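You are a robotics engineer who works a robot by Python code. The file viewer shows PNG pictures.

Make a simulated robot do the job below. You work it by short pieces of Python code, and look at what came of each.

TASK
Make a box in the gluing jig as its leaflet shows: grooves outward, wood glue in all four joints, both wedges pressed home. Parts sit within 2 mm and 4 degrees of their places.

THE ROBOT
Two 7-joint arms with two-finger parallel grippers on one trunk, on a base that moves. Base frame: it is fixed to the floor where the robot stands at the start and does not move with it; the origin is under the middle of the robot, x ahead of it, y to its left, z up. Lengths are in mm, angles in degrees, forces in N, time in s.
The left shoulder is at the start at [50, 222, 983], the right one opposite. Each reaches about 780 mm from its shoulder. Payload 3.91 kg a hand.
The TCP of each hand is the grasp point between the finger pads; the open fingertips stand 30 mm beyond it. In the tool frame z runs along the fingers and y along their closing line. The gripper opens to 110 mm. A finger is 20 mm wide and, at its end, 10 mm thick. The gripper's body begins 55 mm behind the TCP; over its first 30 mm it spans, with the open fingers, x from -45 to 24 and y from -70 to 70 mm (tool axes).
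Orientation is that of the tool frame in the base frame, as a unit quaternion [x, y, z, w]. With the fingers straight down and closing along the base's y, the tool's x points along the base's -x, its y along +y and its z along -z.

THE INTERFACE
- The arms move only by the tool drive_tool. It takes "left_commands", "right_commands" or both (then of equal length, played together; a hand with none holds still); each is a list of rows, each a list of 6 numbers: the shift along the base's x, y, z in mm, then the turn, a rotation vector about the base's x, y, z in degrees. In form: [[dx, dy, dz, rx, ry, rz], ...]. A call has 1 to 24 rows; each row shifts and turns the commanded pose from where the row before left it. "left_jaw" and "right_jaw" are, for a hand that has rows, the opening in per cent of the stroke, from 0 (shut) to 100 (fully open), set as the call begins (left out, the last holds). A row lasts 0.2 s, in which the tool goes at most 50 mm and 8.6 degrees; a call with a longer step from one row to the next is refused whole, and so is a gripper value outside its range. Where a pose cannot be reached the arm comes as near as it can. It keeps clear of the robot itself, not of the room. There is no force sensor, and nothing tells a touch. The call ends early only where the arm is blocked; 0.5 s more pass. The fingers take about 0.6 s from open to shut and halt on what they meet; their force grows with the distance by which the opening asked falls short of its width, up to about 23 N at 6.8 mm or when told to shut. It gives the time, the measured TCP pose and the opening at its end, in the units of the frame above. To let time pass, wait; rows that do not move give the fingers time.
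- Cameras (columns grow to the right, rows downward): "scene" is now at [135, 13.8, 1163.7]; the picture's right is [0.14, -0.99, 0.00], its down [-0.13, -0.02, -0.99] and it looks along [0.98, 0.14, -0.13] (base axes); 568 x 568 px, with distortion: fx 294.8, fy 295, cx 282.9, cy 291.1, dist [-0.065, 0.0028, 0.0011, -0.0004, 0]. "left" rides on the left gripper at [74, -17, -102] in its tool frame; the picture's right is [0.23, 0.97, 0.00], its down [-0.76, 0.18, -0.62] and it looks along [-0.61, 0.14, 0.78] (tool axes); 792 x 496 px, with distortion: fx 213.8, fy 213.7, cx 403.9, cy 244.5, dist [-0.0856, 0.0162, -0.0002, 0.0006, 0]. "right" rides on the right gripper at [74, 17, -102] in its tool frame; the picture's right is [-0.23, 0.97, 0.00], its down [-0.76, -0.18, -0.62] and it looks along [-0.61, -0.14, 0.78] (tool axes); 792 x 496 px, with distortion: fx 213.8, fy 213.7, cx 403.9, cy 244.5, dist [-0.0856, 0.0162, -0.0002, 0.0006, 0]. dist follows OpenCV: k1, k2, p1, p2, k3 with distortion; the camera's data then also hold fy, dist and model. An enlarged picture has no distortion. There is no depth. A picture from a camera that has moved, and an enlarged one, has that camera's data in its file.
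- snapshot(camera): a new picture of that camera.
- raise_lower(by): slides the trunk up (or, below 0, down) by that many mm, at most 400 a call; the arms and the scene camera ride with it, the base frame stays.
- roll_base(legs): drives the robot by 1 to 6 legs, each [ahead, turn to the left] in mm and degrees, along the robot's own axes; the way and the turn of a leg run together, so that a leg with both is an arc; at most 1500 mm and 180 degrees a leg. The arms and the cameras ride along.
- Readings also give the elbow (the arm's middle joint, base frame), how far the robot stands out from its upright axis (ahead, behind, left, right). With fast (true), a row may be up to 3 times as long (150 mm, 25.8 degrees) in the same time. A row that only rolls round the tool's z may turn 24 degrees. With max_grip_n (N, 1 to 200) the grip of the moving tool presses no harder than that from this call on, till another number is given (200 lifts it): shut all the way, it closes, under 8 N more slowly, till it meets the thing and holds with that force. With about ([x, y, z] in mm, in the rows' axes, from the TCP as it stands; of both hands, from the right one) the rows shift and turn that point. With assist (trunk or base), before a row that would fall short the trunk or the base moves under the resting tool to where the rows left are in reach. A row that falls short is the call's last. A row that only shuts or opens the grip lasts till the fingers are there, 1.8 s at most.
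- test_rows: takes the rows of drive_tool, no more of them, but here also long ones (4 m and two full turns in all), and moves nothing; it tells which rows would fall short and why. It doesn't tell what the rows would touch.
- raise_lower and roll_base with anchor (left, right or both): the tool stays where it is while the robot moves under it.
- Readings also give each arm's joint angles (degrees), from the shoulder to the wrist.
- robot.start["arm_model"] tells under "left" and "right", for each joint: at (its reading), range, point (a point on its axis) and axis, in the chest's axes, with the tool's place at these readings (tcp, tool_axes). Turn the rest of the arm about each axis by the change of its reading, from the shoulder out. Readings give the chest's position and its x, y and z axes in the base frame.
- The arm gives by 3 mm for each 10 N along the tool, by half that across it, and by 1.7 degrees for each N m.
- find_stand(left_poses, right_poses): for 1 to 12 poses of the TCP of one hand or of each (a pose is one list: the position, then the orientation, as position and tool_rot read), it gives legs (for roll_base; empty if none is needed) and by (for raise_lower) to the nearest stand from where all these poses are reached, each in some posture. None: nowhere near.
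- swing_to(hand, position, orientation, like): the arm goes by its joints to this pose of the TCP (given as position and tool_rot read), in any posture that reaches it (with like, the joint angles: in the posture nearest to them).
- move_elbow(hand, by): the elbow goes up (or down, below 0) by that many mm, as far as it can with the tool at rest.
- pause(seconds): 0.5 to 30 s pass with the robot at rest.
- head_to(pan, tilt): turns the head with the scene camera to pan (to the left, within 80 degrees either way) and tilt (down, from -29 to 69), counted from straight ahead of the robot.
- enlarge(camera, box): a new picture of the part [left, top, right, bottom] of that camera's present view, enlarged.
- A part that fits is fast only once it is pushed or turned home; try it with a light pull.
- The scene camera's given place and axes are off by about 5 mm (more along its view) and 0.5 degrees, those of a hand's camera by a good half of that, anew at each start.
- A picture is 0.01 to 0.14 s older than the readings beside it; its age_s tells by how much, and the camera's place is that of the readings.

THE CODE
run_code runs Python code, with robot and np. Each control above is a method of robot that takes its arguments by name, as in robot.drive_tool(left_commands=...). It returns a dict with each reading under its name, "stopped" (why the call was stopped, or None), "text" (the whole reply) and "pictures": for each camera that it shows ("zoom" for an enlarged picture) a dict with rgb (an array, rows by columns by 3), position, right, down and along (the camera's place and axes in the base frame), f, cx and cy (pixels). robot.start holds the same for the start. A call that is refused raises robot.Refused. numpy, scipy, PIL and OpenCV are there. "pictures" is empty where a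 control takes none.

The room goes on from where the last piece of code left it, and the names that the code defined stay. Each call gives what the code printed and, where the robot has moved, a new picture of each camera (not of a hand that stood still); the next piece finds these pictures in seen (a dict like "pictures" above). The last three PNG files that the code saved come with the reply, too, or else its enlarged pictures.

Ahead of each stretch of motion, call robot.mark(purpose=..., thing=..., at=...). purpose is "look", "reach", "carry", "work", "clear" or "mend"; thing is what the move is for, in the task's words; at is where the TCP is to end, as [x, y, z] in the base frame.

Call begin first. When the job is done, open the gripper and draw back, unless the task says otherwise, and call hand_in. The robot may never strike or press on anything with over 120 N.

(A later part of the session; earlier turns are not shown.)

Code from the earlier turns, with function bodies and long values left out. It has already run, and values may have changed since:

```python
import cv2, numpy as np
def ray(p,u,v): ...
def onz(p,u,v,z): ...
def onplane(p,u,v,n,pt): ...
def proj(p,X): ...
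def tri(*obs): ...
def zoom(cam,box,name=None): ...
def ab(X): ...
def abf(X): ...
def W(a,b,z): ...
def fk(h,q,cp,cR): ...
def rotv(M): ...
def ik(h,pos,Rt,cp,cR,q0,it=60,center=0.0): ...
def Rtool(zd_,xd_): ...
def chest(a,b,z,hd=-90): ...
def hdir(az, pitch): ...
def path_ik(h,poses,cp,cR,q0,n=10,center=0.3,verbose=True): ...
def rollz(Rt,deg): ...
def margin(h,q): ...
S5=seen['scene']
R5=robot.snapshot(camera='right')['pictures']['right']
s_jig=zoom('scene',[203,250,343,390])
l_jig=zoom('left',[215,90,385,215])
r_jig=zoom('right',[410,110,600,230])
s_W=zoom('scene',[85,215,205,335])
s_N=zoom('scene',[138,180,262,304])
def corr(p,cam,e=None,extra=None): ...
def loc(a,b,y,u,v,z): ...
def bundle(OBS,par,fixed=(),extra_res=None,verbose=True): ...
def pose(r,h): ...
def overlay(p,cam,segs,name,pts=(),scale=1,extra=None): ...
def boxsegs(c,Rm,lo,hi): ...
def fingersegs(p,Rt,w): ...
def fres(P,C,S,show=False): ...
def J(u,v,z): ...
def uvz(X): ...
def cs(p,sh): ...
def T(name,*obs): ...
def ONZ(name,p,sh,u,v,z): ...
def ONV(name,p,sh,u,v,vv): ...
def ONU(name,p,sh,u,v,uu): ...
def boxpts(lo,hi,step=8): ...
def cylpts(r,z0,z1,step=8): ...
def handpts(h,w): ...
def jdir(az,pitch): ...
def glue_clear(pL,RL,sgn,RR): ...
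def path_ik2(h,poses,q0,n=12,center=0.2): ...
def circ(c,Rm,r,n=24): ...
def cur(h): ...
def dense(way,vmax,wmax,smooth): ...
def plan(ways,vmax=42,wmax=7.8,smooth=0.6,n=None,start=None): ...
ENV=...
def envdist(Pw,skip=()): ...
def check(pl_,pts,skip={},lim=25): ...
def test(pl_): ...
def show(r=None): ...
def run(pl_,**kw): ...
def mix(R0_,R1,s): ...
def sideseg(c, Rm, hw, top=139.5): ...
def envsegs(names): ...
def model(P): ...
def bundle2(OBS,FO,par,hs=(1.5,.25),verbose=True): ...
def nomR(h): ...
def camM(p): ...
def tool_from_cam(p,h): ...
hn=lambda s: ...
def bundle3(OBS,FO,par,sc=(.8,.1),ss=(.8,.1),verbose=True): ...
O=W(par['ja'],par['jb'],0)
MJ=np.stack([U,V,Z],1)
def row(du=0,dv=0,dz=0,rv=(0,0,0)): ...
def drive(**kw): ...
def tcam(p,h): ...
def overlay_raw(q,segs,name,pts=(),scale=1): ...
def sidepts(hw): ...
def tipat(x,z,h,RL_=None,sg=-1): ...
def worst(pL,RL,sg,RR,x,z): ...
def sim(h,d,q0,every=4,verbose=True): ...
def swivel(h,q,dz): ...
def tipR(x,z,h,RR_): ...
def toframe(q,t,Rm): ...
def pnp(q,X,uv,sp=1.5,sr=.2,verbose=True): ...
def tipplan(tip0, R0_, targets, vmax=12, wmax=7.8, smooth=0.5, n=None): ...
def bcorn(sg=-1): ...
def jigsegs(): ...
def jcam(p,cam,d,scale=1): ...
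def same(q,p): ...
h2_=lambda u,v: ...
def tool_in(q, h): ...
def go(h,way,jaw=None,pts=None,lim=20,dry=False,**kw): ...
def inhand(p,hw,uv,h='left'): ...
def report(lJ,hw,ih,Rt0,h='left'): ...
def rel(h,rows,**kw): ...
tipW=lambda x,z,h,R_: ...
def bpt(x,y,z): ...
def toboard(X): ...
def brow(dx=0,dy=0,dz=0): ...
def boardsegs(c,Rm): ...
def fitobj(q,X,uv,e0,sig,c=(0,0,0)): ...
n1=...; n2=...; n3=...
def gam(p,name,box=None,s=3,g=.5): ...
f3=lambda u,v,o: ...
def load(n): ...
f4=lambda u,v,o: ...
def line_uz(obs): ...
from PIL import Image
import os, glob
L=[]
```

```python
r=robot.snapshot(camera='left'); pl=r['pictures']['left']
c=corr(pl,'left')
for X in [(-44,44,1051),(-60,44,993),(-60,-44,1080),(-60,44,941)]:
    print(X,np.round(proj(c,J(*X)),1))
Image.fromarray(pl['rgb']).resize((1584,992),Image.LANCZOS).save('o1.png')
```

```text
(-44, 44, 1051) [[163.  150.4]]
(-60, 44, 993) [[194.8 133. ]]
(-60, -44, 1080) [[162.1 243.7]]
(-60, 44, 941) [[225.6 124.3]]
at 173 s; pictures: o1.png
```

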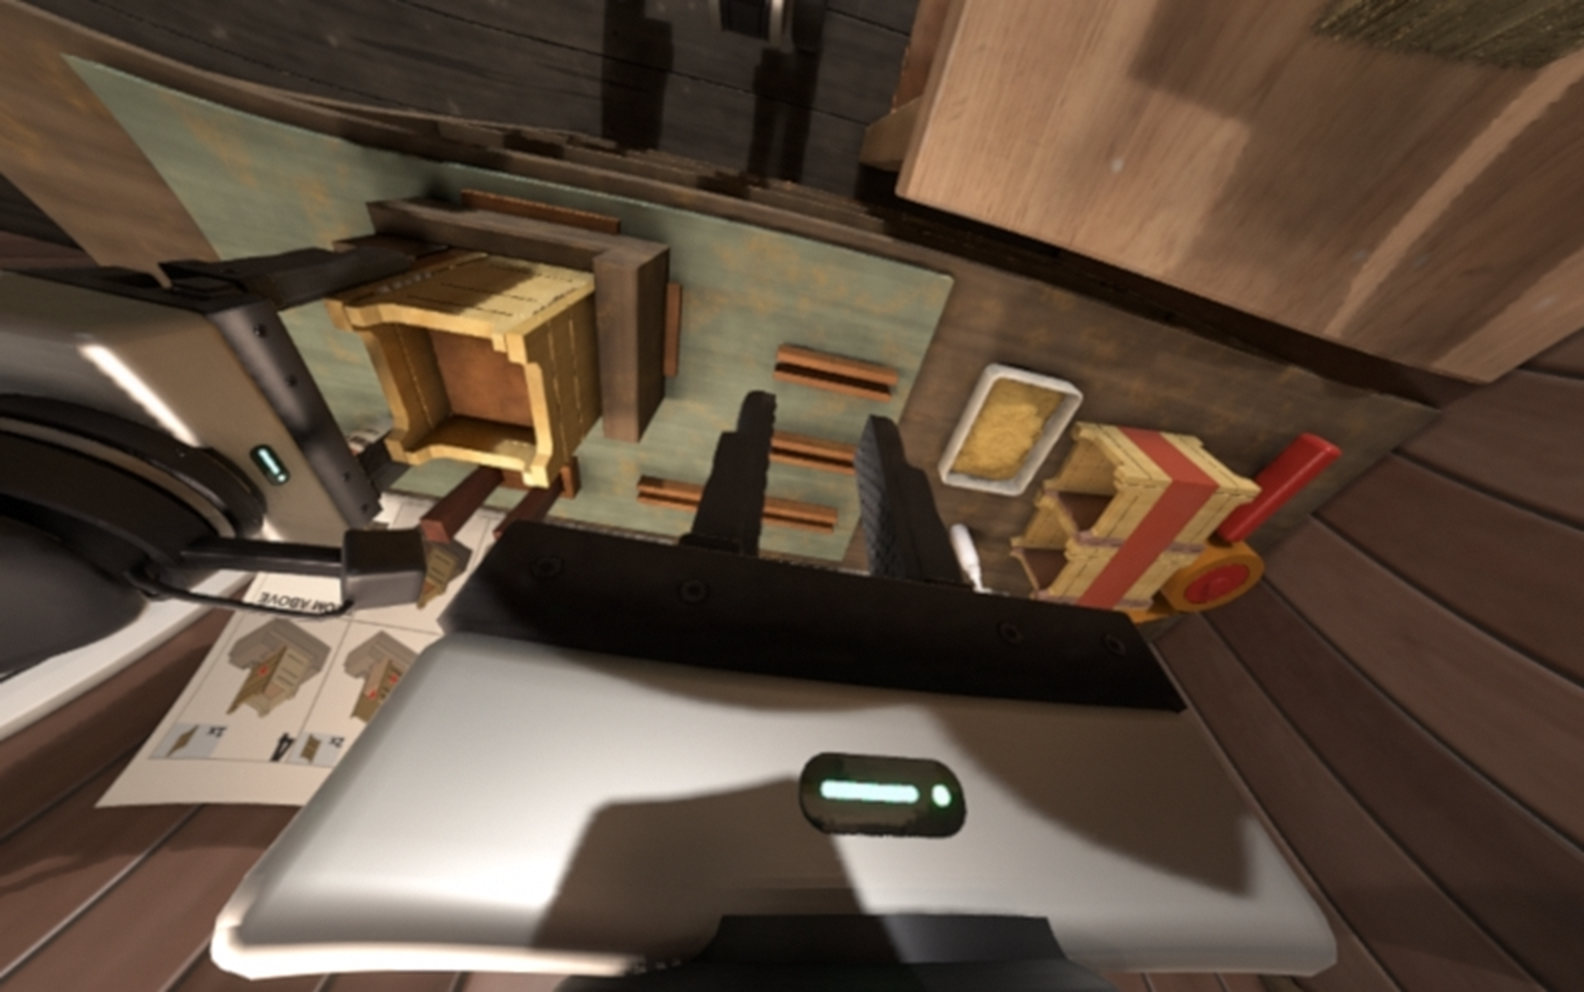

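```python
t1=zoom('left',[120,90,280,190]); gam(t1,'o1.png',s=2,g=0.5)
t2=zoom('scene',[270,270,350,350]); gam(t2,'o2.png',s=2,g=0.5)
t3=zoom('right',[270,160,560,340]); gam(t3,'o3.png',s=2,g=0.6)
```

```text
at 173 s; pictures: o1.png, o2.png, o3.png
```

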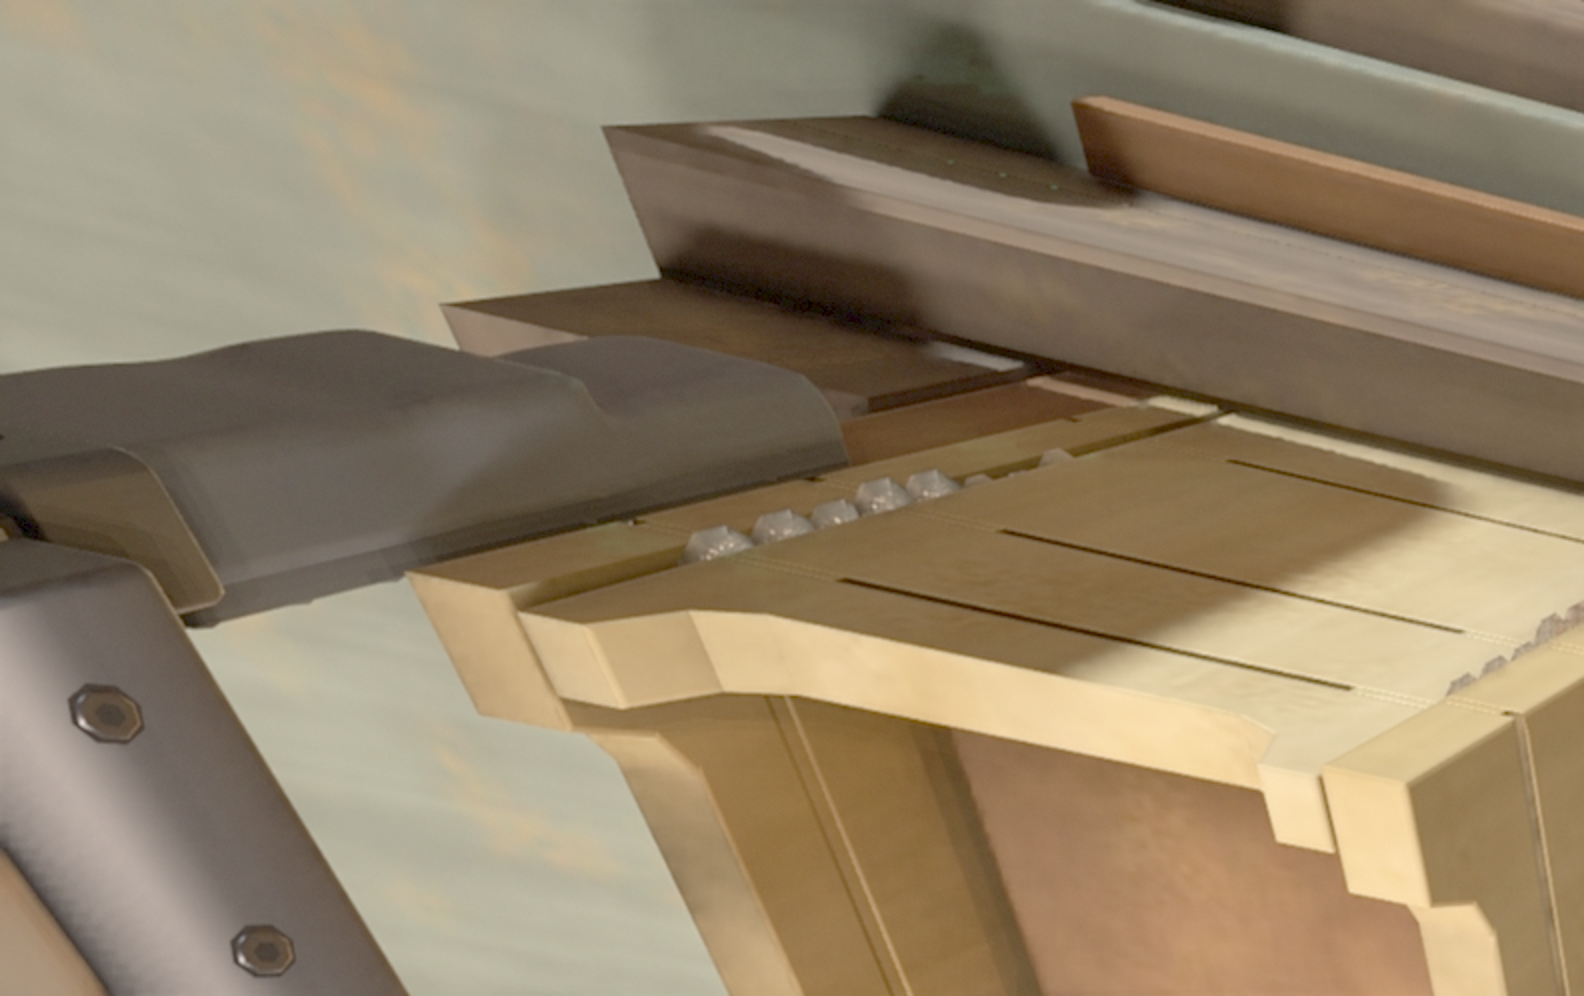

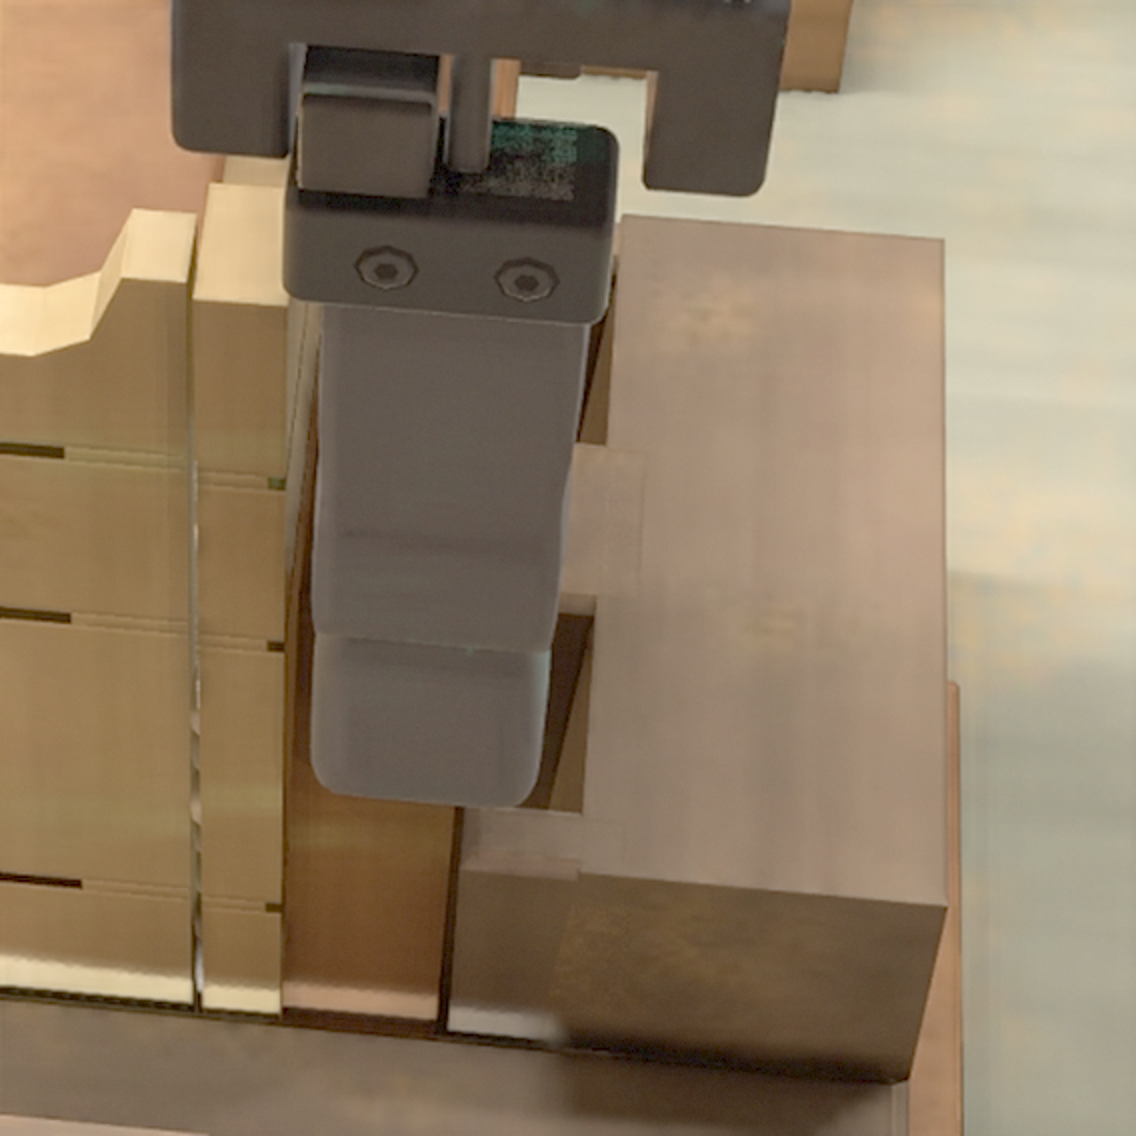

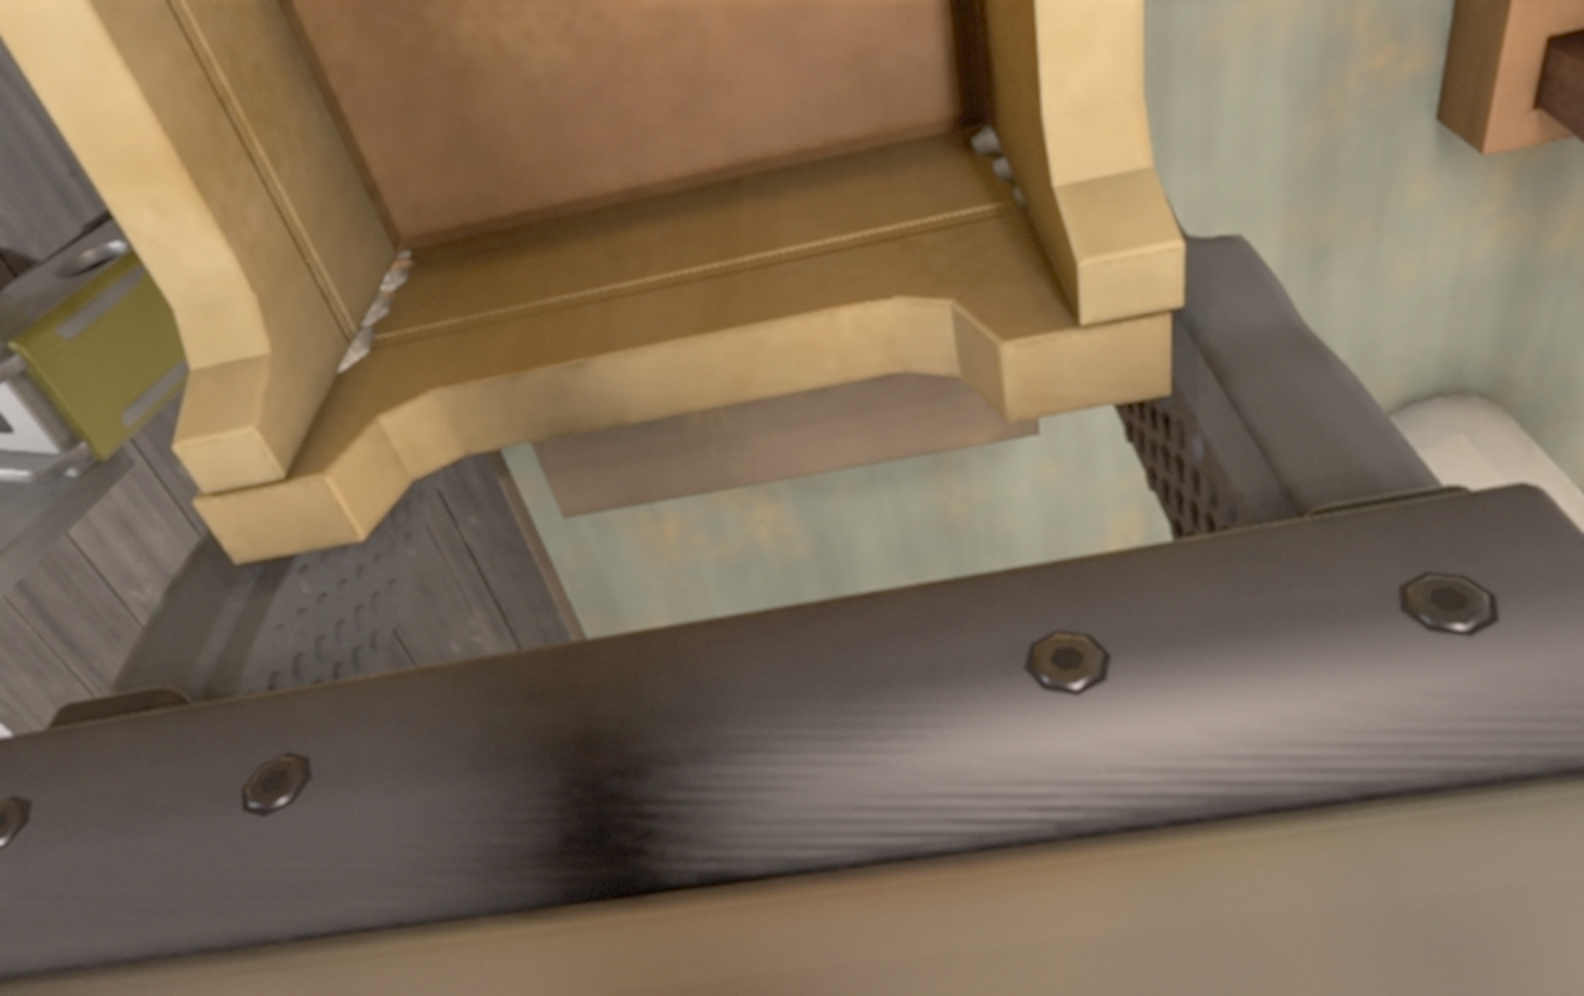

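```python
gam(n3,'o1.png',box=[260,90,540,260],s=6,g=0.55)
gam(n2,'o2.png',box=[280,170,450,440],s=5,g=0.55)
```

```text
at 173 s; pictures: o1.png, o2.png
```

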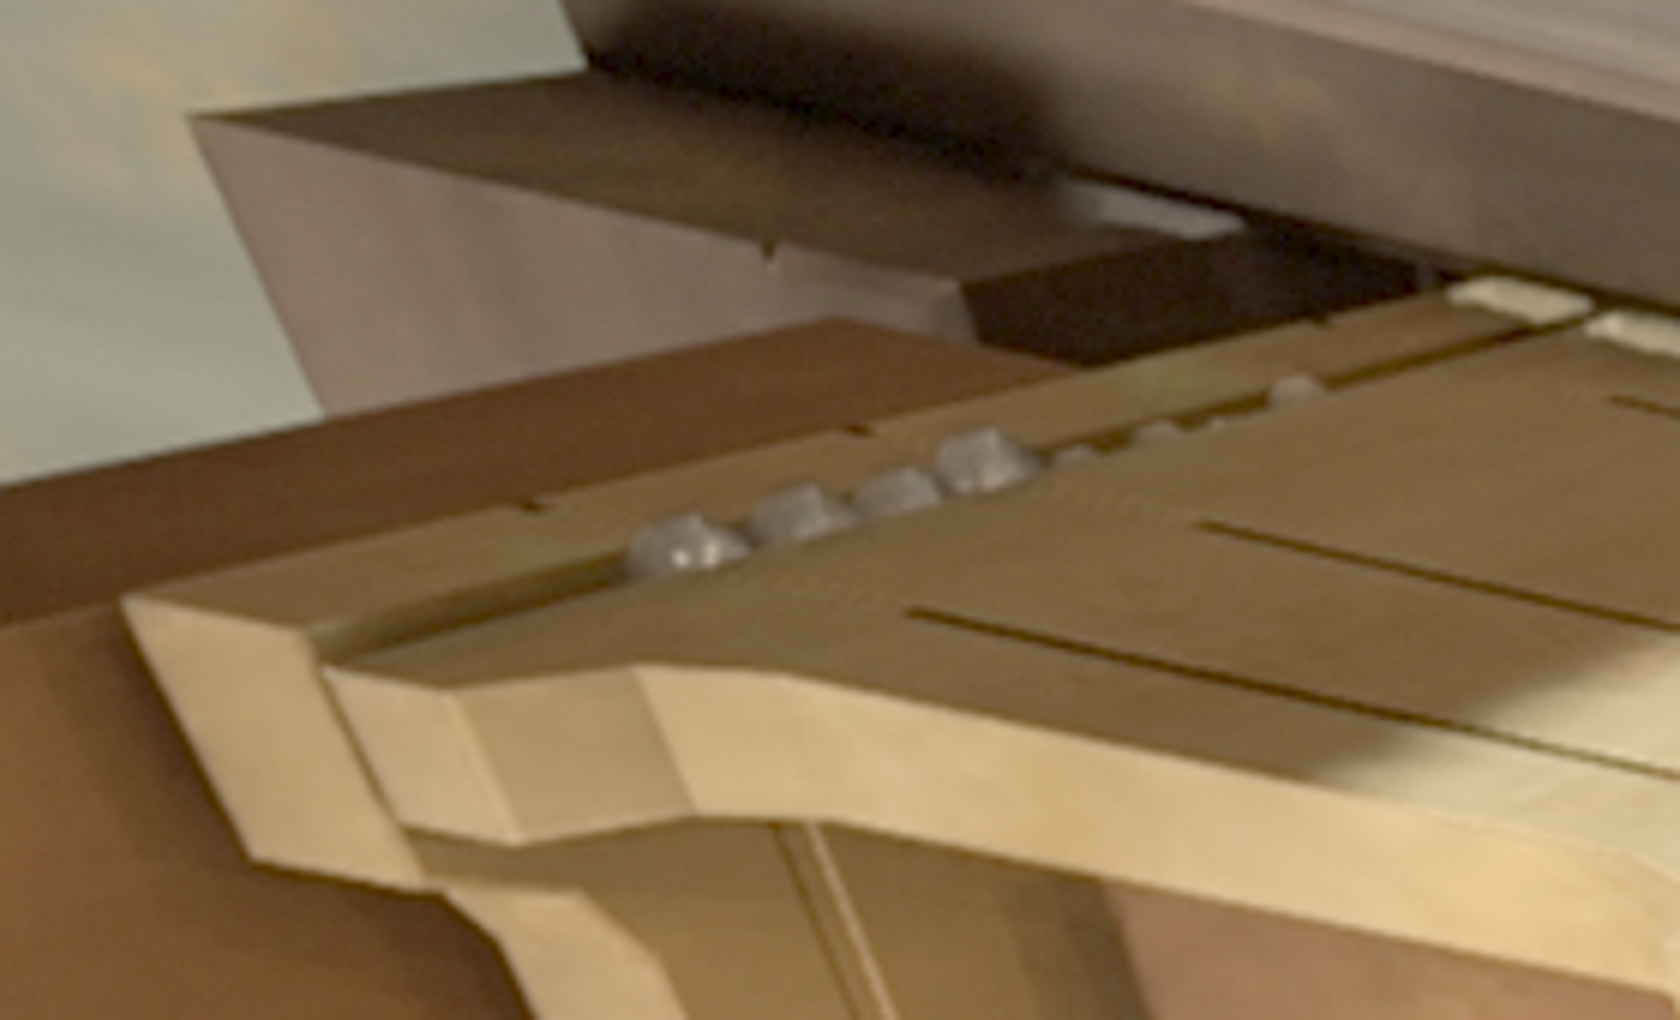

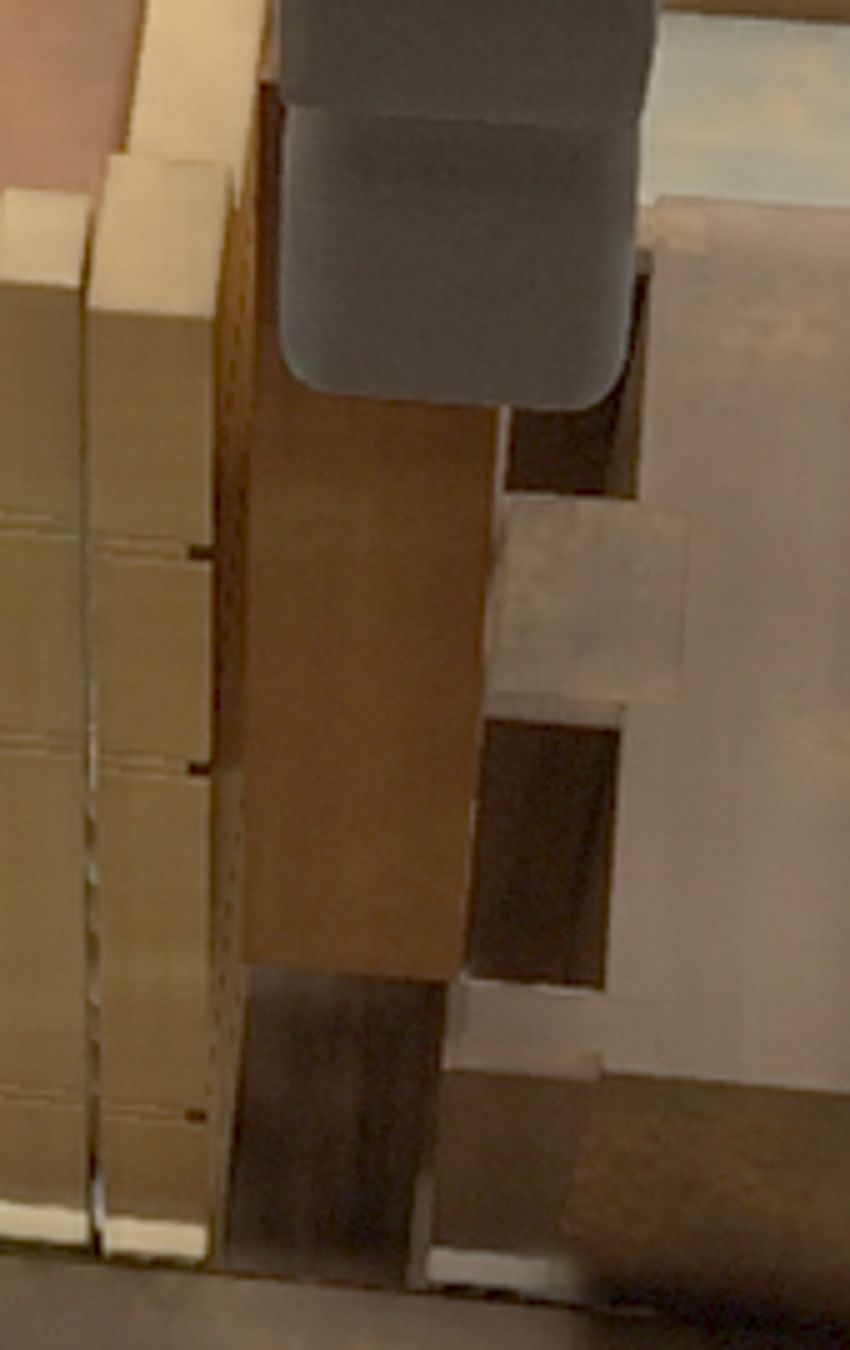

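```python
o3=jcam(n3,'left',{'wOF':(1552,287),'kOF':(583,218),'W1OF':(1170,507),'W1OB':(1240,902),'W2OF':(561,379),'wOB':(1481,790)},2)
o2=jcam(n2,'scene',{'wOF':(18,777),'kOF':(994,786),'kOB':(994,431),'W1OF':(99,421),'W2OF':(646,466),'W1OB':(222,82)},2)
print(type(o3), o3[1] if isinstance(o3,tuple) else '')
A3=o3[0] if isinstance(o3,tuple) else o3; A2=o2[0] if isinstance(o2,tuple) else o2
c3_=lambda x,y:(260+(x+.5)/6-.5,90+(y+.5)/6-.5); c2_=lambda x,y:(280+(x+.5)/5-.5,170+(y+.5)/5-.5)
print('bottom outer',tri((A3,*c3_(838,317)),(A2,*c2_(460,980))))
print('rib top',tri((A3,*c3_(962,283)),(A2,*c2_(442,1068))))
print('top inner',tri((A3,195,210),(A2,*c2_(260,80))))
print('W2OF',tri((A3,*c3_(121,598)),(A2,*c2_(213,318))))
gam(n3,'o1.png',box=[120,170,300,290],s=8,g=0.55)
```

```text
pnp [-8.36 -5.17 -6.51 -0.12  0.32 -0.18] res 29.5
pnp [-0.25  0.18  0.41  0.01  0.03  0.06] res 1.2
<class 'dict'> 
bottom outer (array([-63.79,  42.42, 980.88]), [1.7, 1.7])
rib top (array([-62.98,  43.34, 970.86]), [1.7, 1.7])
top inner (array([ -47.52,   42.29, 1072.25]), [1.3, 1.3])
W2OF (array([ -44.89,   43.5 , 1051.2 ]), [1.0, 1.0])
at 173 s; pictures: o1.png
```

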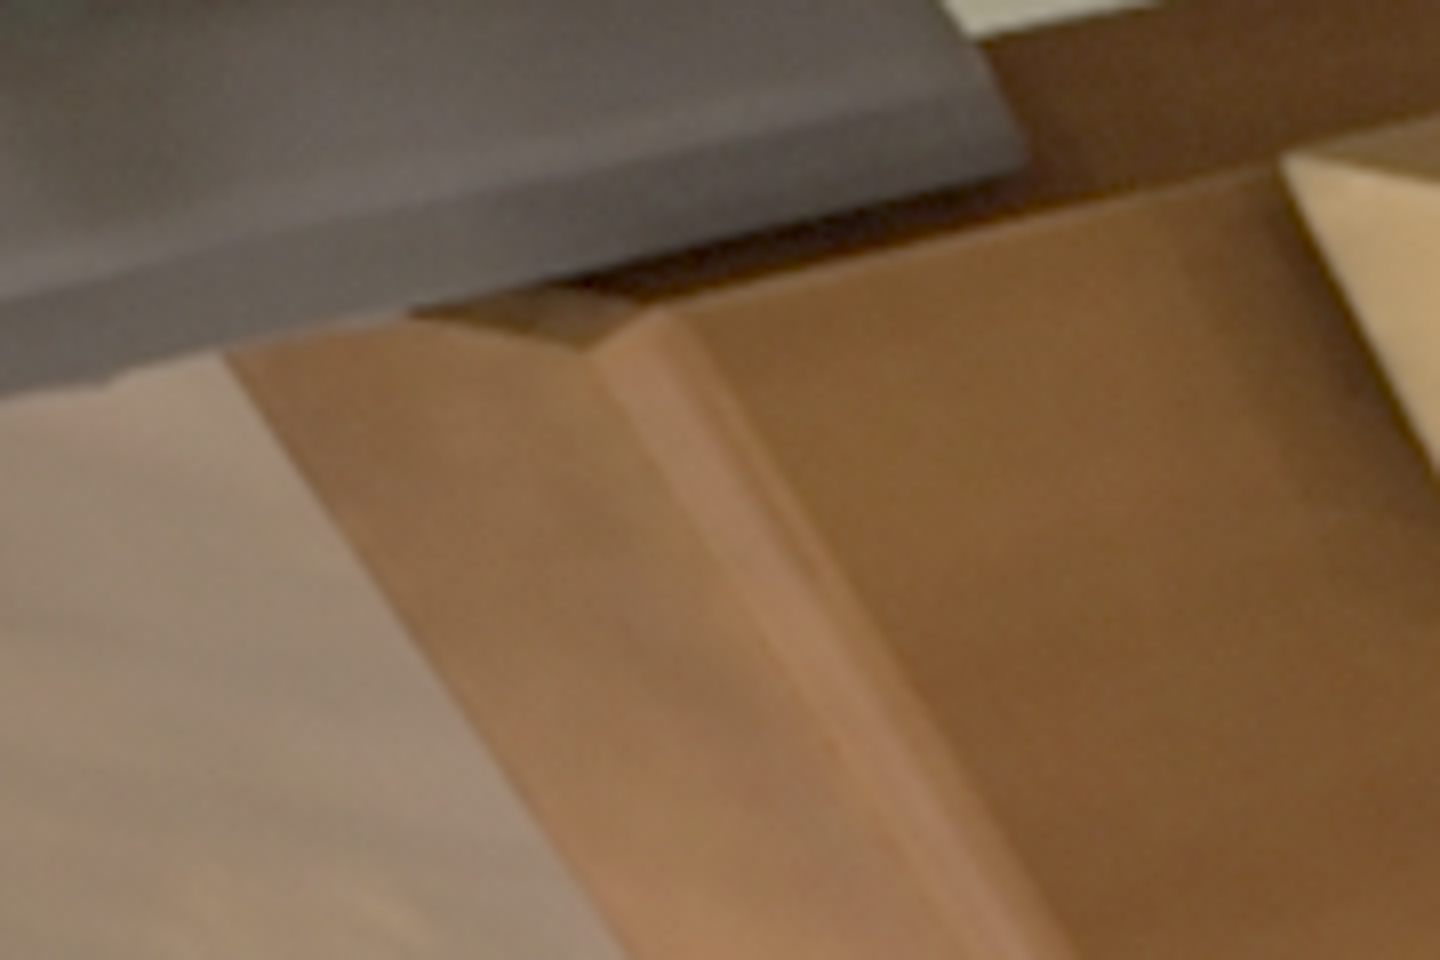

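```python
A3=jcam(n3,'left',{'wOF':(1470,338),'kOF':(583,218),'W1OF':(1170,507),'W1OB':(1240,902),'W2OF':(561,379),'wOB':(1481,790),'bFL':(1552,287)},2)
print('bottom outer',tri((A3,*c3_(838,317)),(A2,*c2_(460,980))))
print('rib top',tri((A3,*c3_(962,283)),(A2,*c2_(442,1068))))
c4_=lambda x,y:(120+(x+.5)/8-.5,170+(y+.5)/8-.5)
print('top inner low',tri((A3,*c4_(670,303)),(A2,*c2_(260,80))))
print('W2OF',tri((A3,*c3_(121,598)),(A2,*c2_(213,318))))
print('TCP at n1', tool_in(toframe(corr(n1,'right'),O,MJ),'right'))
# ledge
Lj=jcam(l_jig,'left',{'wOF':(1276,372),'kOF':(192,202),'kOB':(334,711),'wOB':(1222,963),'bFL':(1335,305),'cFR':(555,421),'cFL':(1119,436)},2) 
```

```text
pnp [-0.91  0.08 -0.2   0.07 -0.05  0.08] res 3.1
bottom outer (array([-63.29,  43.65, 980.08]), [0.1, 0.1])
rib top (array([-62.42,  44.54, 969.84]), [0.1, 0.1])
top inner low (array([ -47.25,   43.59, 1071.82]), [0.0, 0.0])
W2OF (array([ -44.76,   44.91, 1051.61]), [0.2, 0.2])
TCP at n1 (array([ -61.01,   -0.75, 1085.43]), array([[ 1.  ,  0.  , -0.01],
       [ 0.  , -1.  ,  0.  ],
       [-0.01, -0.  , -1.  ]]))
pnp [-2.51 -3.96 -0.62  1.03 -1.14 -0.34] res 39.3
at 173 s; pictures: none, as the robot has not moved
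```

```python
gam(S5,'o1.png',s=2,g=0.8)
gam(R5,'o2.png',s=2,g=0.8)
gam(s_N,'o3.png',s=2,g=0.8)
print({k:(np.round(v[0],1).tolist(),np.round(v[1],1).tolist()) if isinstance(v,(tuple,list)) and len(v)>=2 and not isinstance(v[0],(int,float)) else v for k,v in ENV.items()})
```

```text
{'mat': ([-280, -265, 870], [278.0, 88.0, 894.1]), 'table': ([-390, -500, 850], [900, 104, 880]), 'base': ([-109.7, -61.9, 895.0], [70.0, 61.9, 911.1]), 'wall': ([44.0, -61.5, 895.0], [70.0, 61.5, 971.5]), 'railF': ([-109.7, 44.6, 895.0], [44.0, 61.9, 941.5]), 'railB': ([-109.7, -61.9, 895.0], [44.0, -44.6, 941.5]), 'core': ([-35.5, -35.6, 895.0], [35.5, 35.6, 1011.2]), 'block': ([-109, -44, 895], [-62.0, 44.0, 972.6]), 'wedge1': ([-43, -176, 895], [-24, -151, 1000]), 'wedge2': ([-103, -176, 895], [-84, -151, 1000]), 'whold': ([-104, -184, 895], [-14, -143, 916]), 'hWa': ([159, -17, 895], [259.0, 6.0, 912.5]), 'hWb': ([159, -96, 895], [259.0, -74.0, 912.5]), 'hNa': ([47, -175, 895], [131.0, -153.0, 912.5]), 'hNb': ([167, -176, 895], [251.0, -153.0, 912.5]), 'leaf': ([-330, -420, 880], [480, -265, 1130]), 'shelf': ([-400, -520, 1398], [950, -52, 1600]), 'bench': ([265, 110, 800], [950, 1500, 900]), 'W1': ([36.0, -44.0, 911.1], [44.0, 44.0, 1051.1]), 'NB': ([-36.0, -44.0, 911.1], [36.0, -36.0, 1051.6]), 'NF': ([-36.0, 36.0, 911.1], [36.0, 44.0, 1051.6]), 'W2': ([-44.8, -44.0, 911.1], [-36.0, 45.0, 1052.1]), 'bottle': ([-219.5, -175.0, 895.0], [-180, -135, 1033])}
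at 173 s; pictures: o1.png, o2.png, o3.png
```

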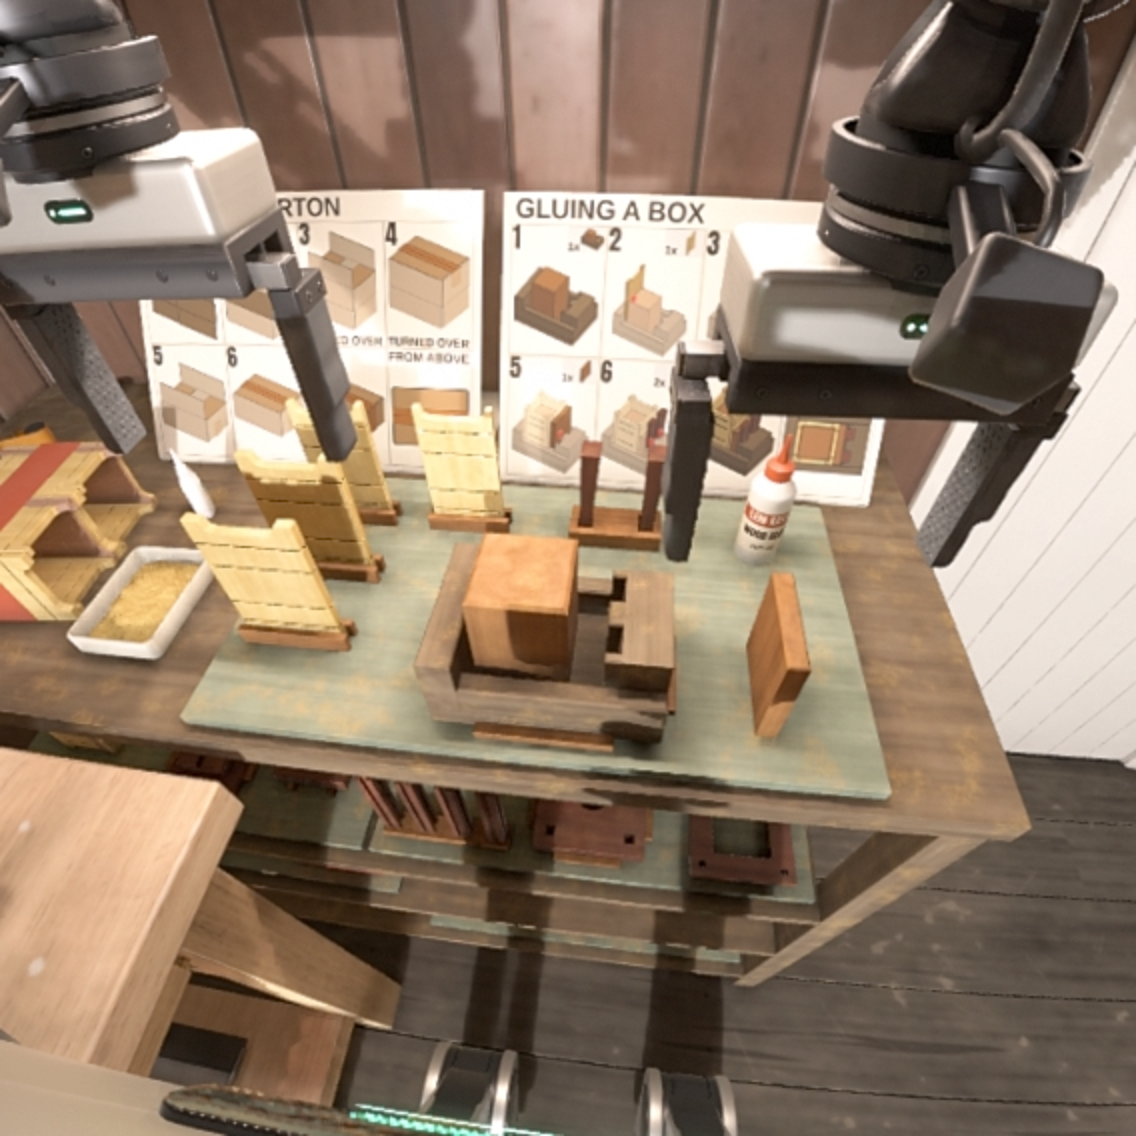

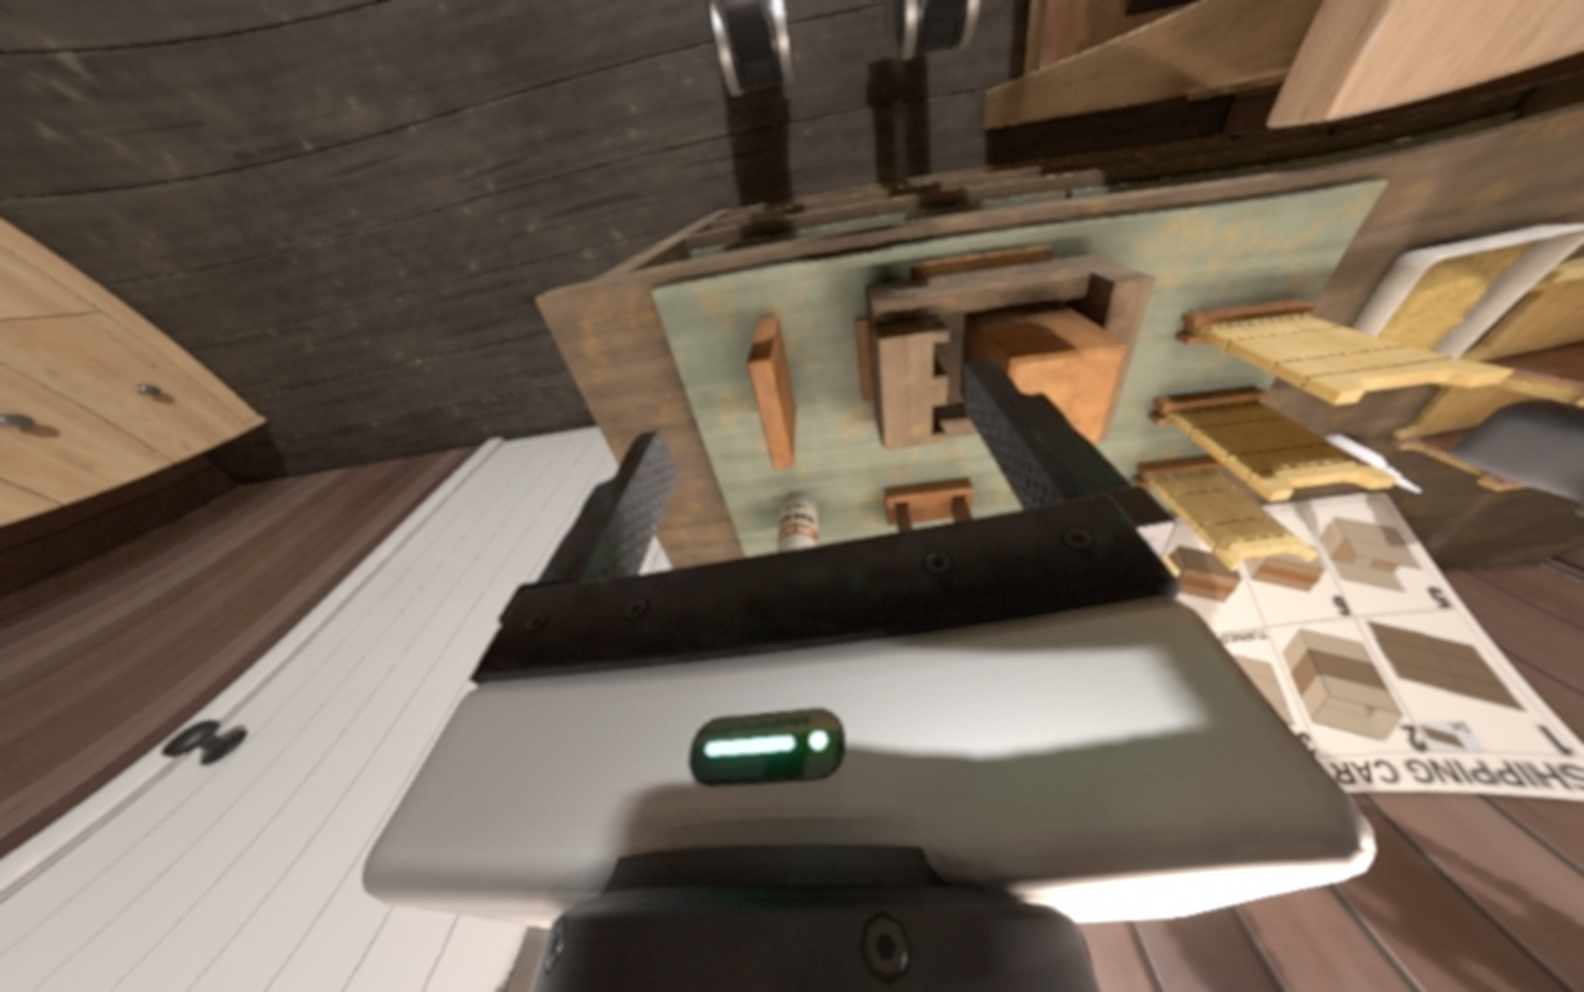

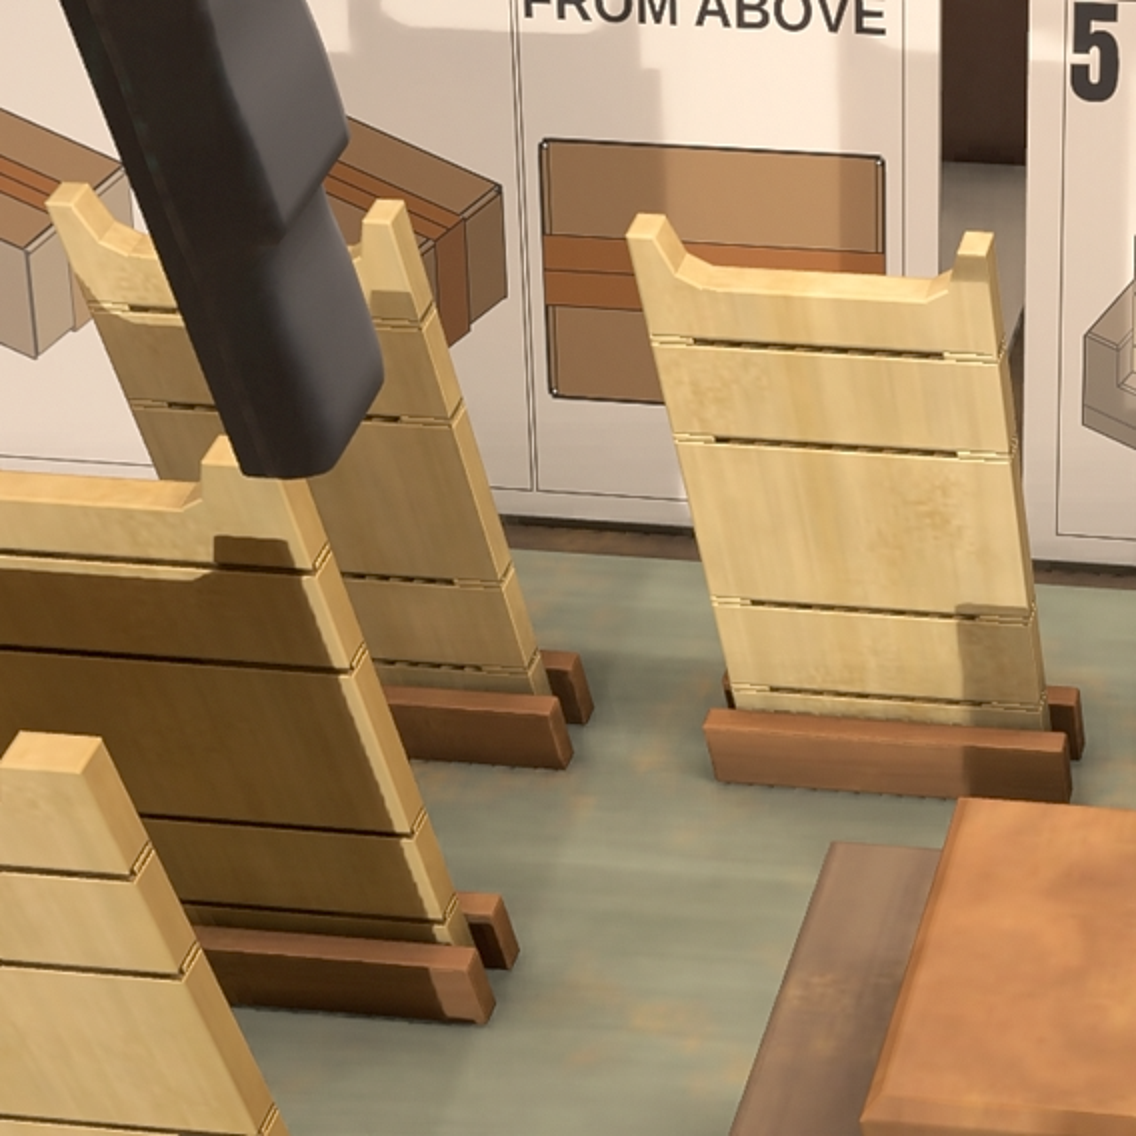

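```python
gam(s_jig,'o1.png',s=2,g=0.5)
gam(l_jig,'o2.png',box=[200,110,420,260],s=7,g=0.5)
gam(r_jig,'o3.png',box=[190,190,330,470],s=4,g=0.6)
```

```text
at 173 s; pictures: o1.png, o2.png, o3.png
```

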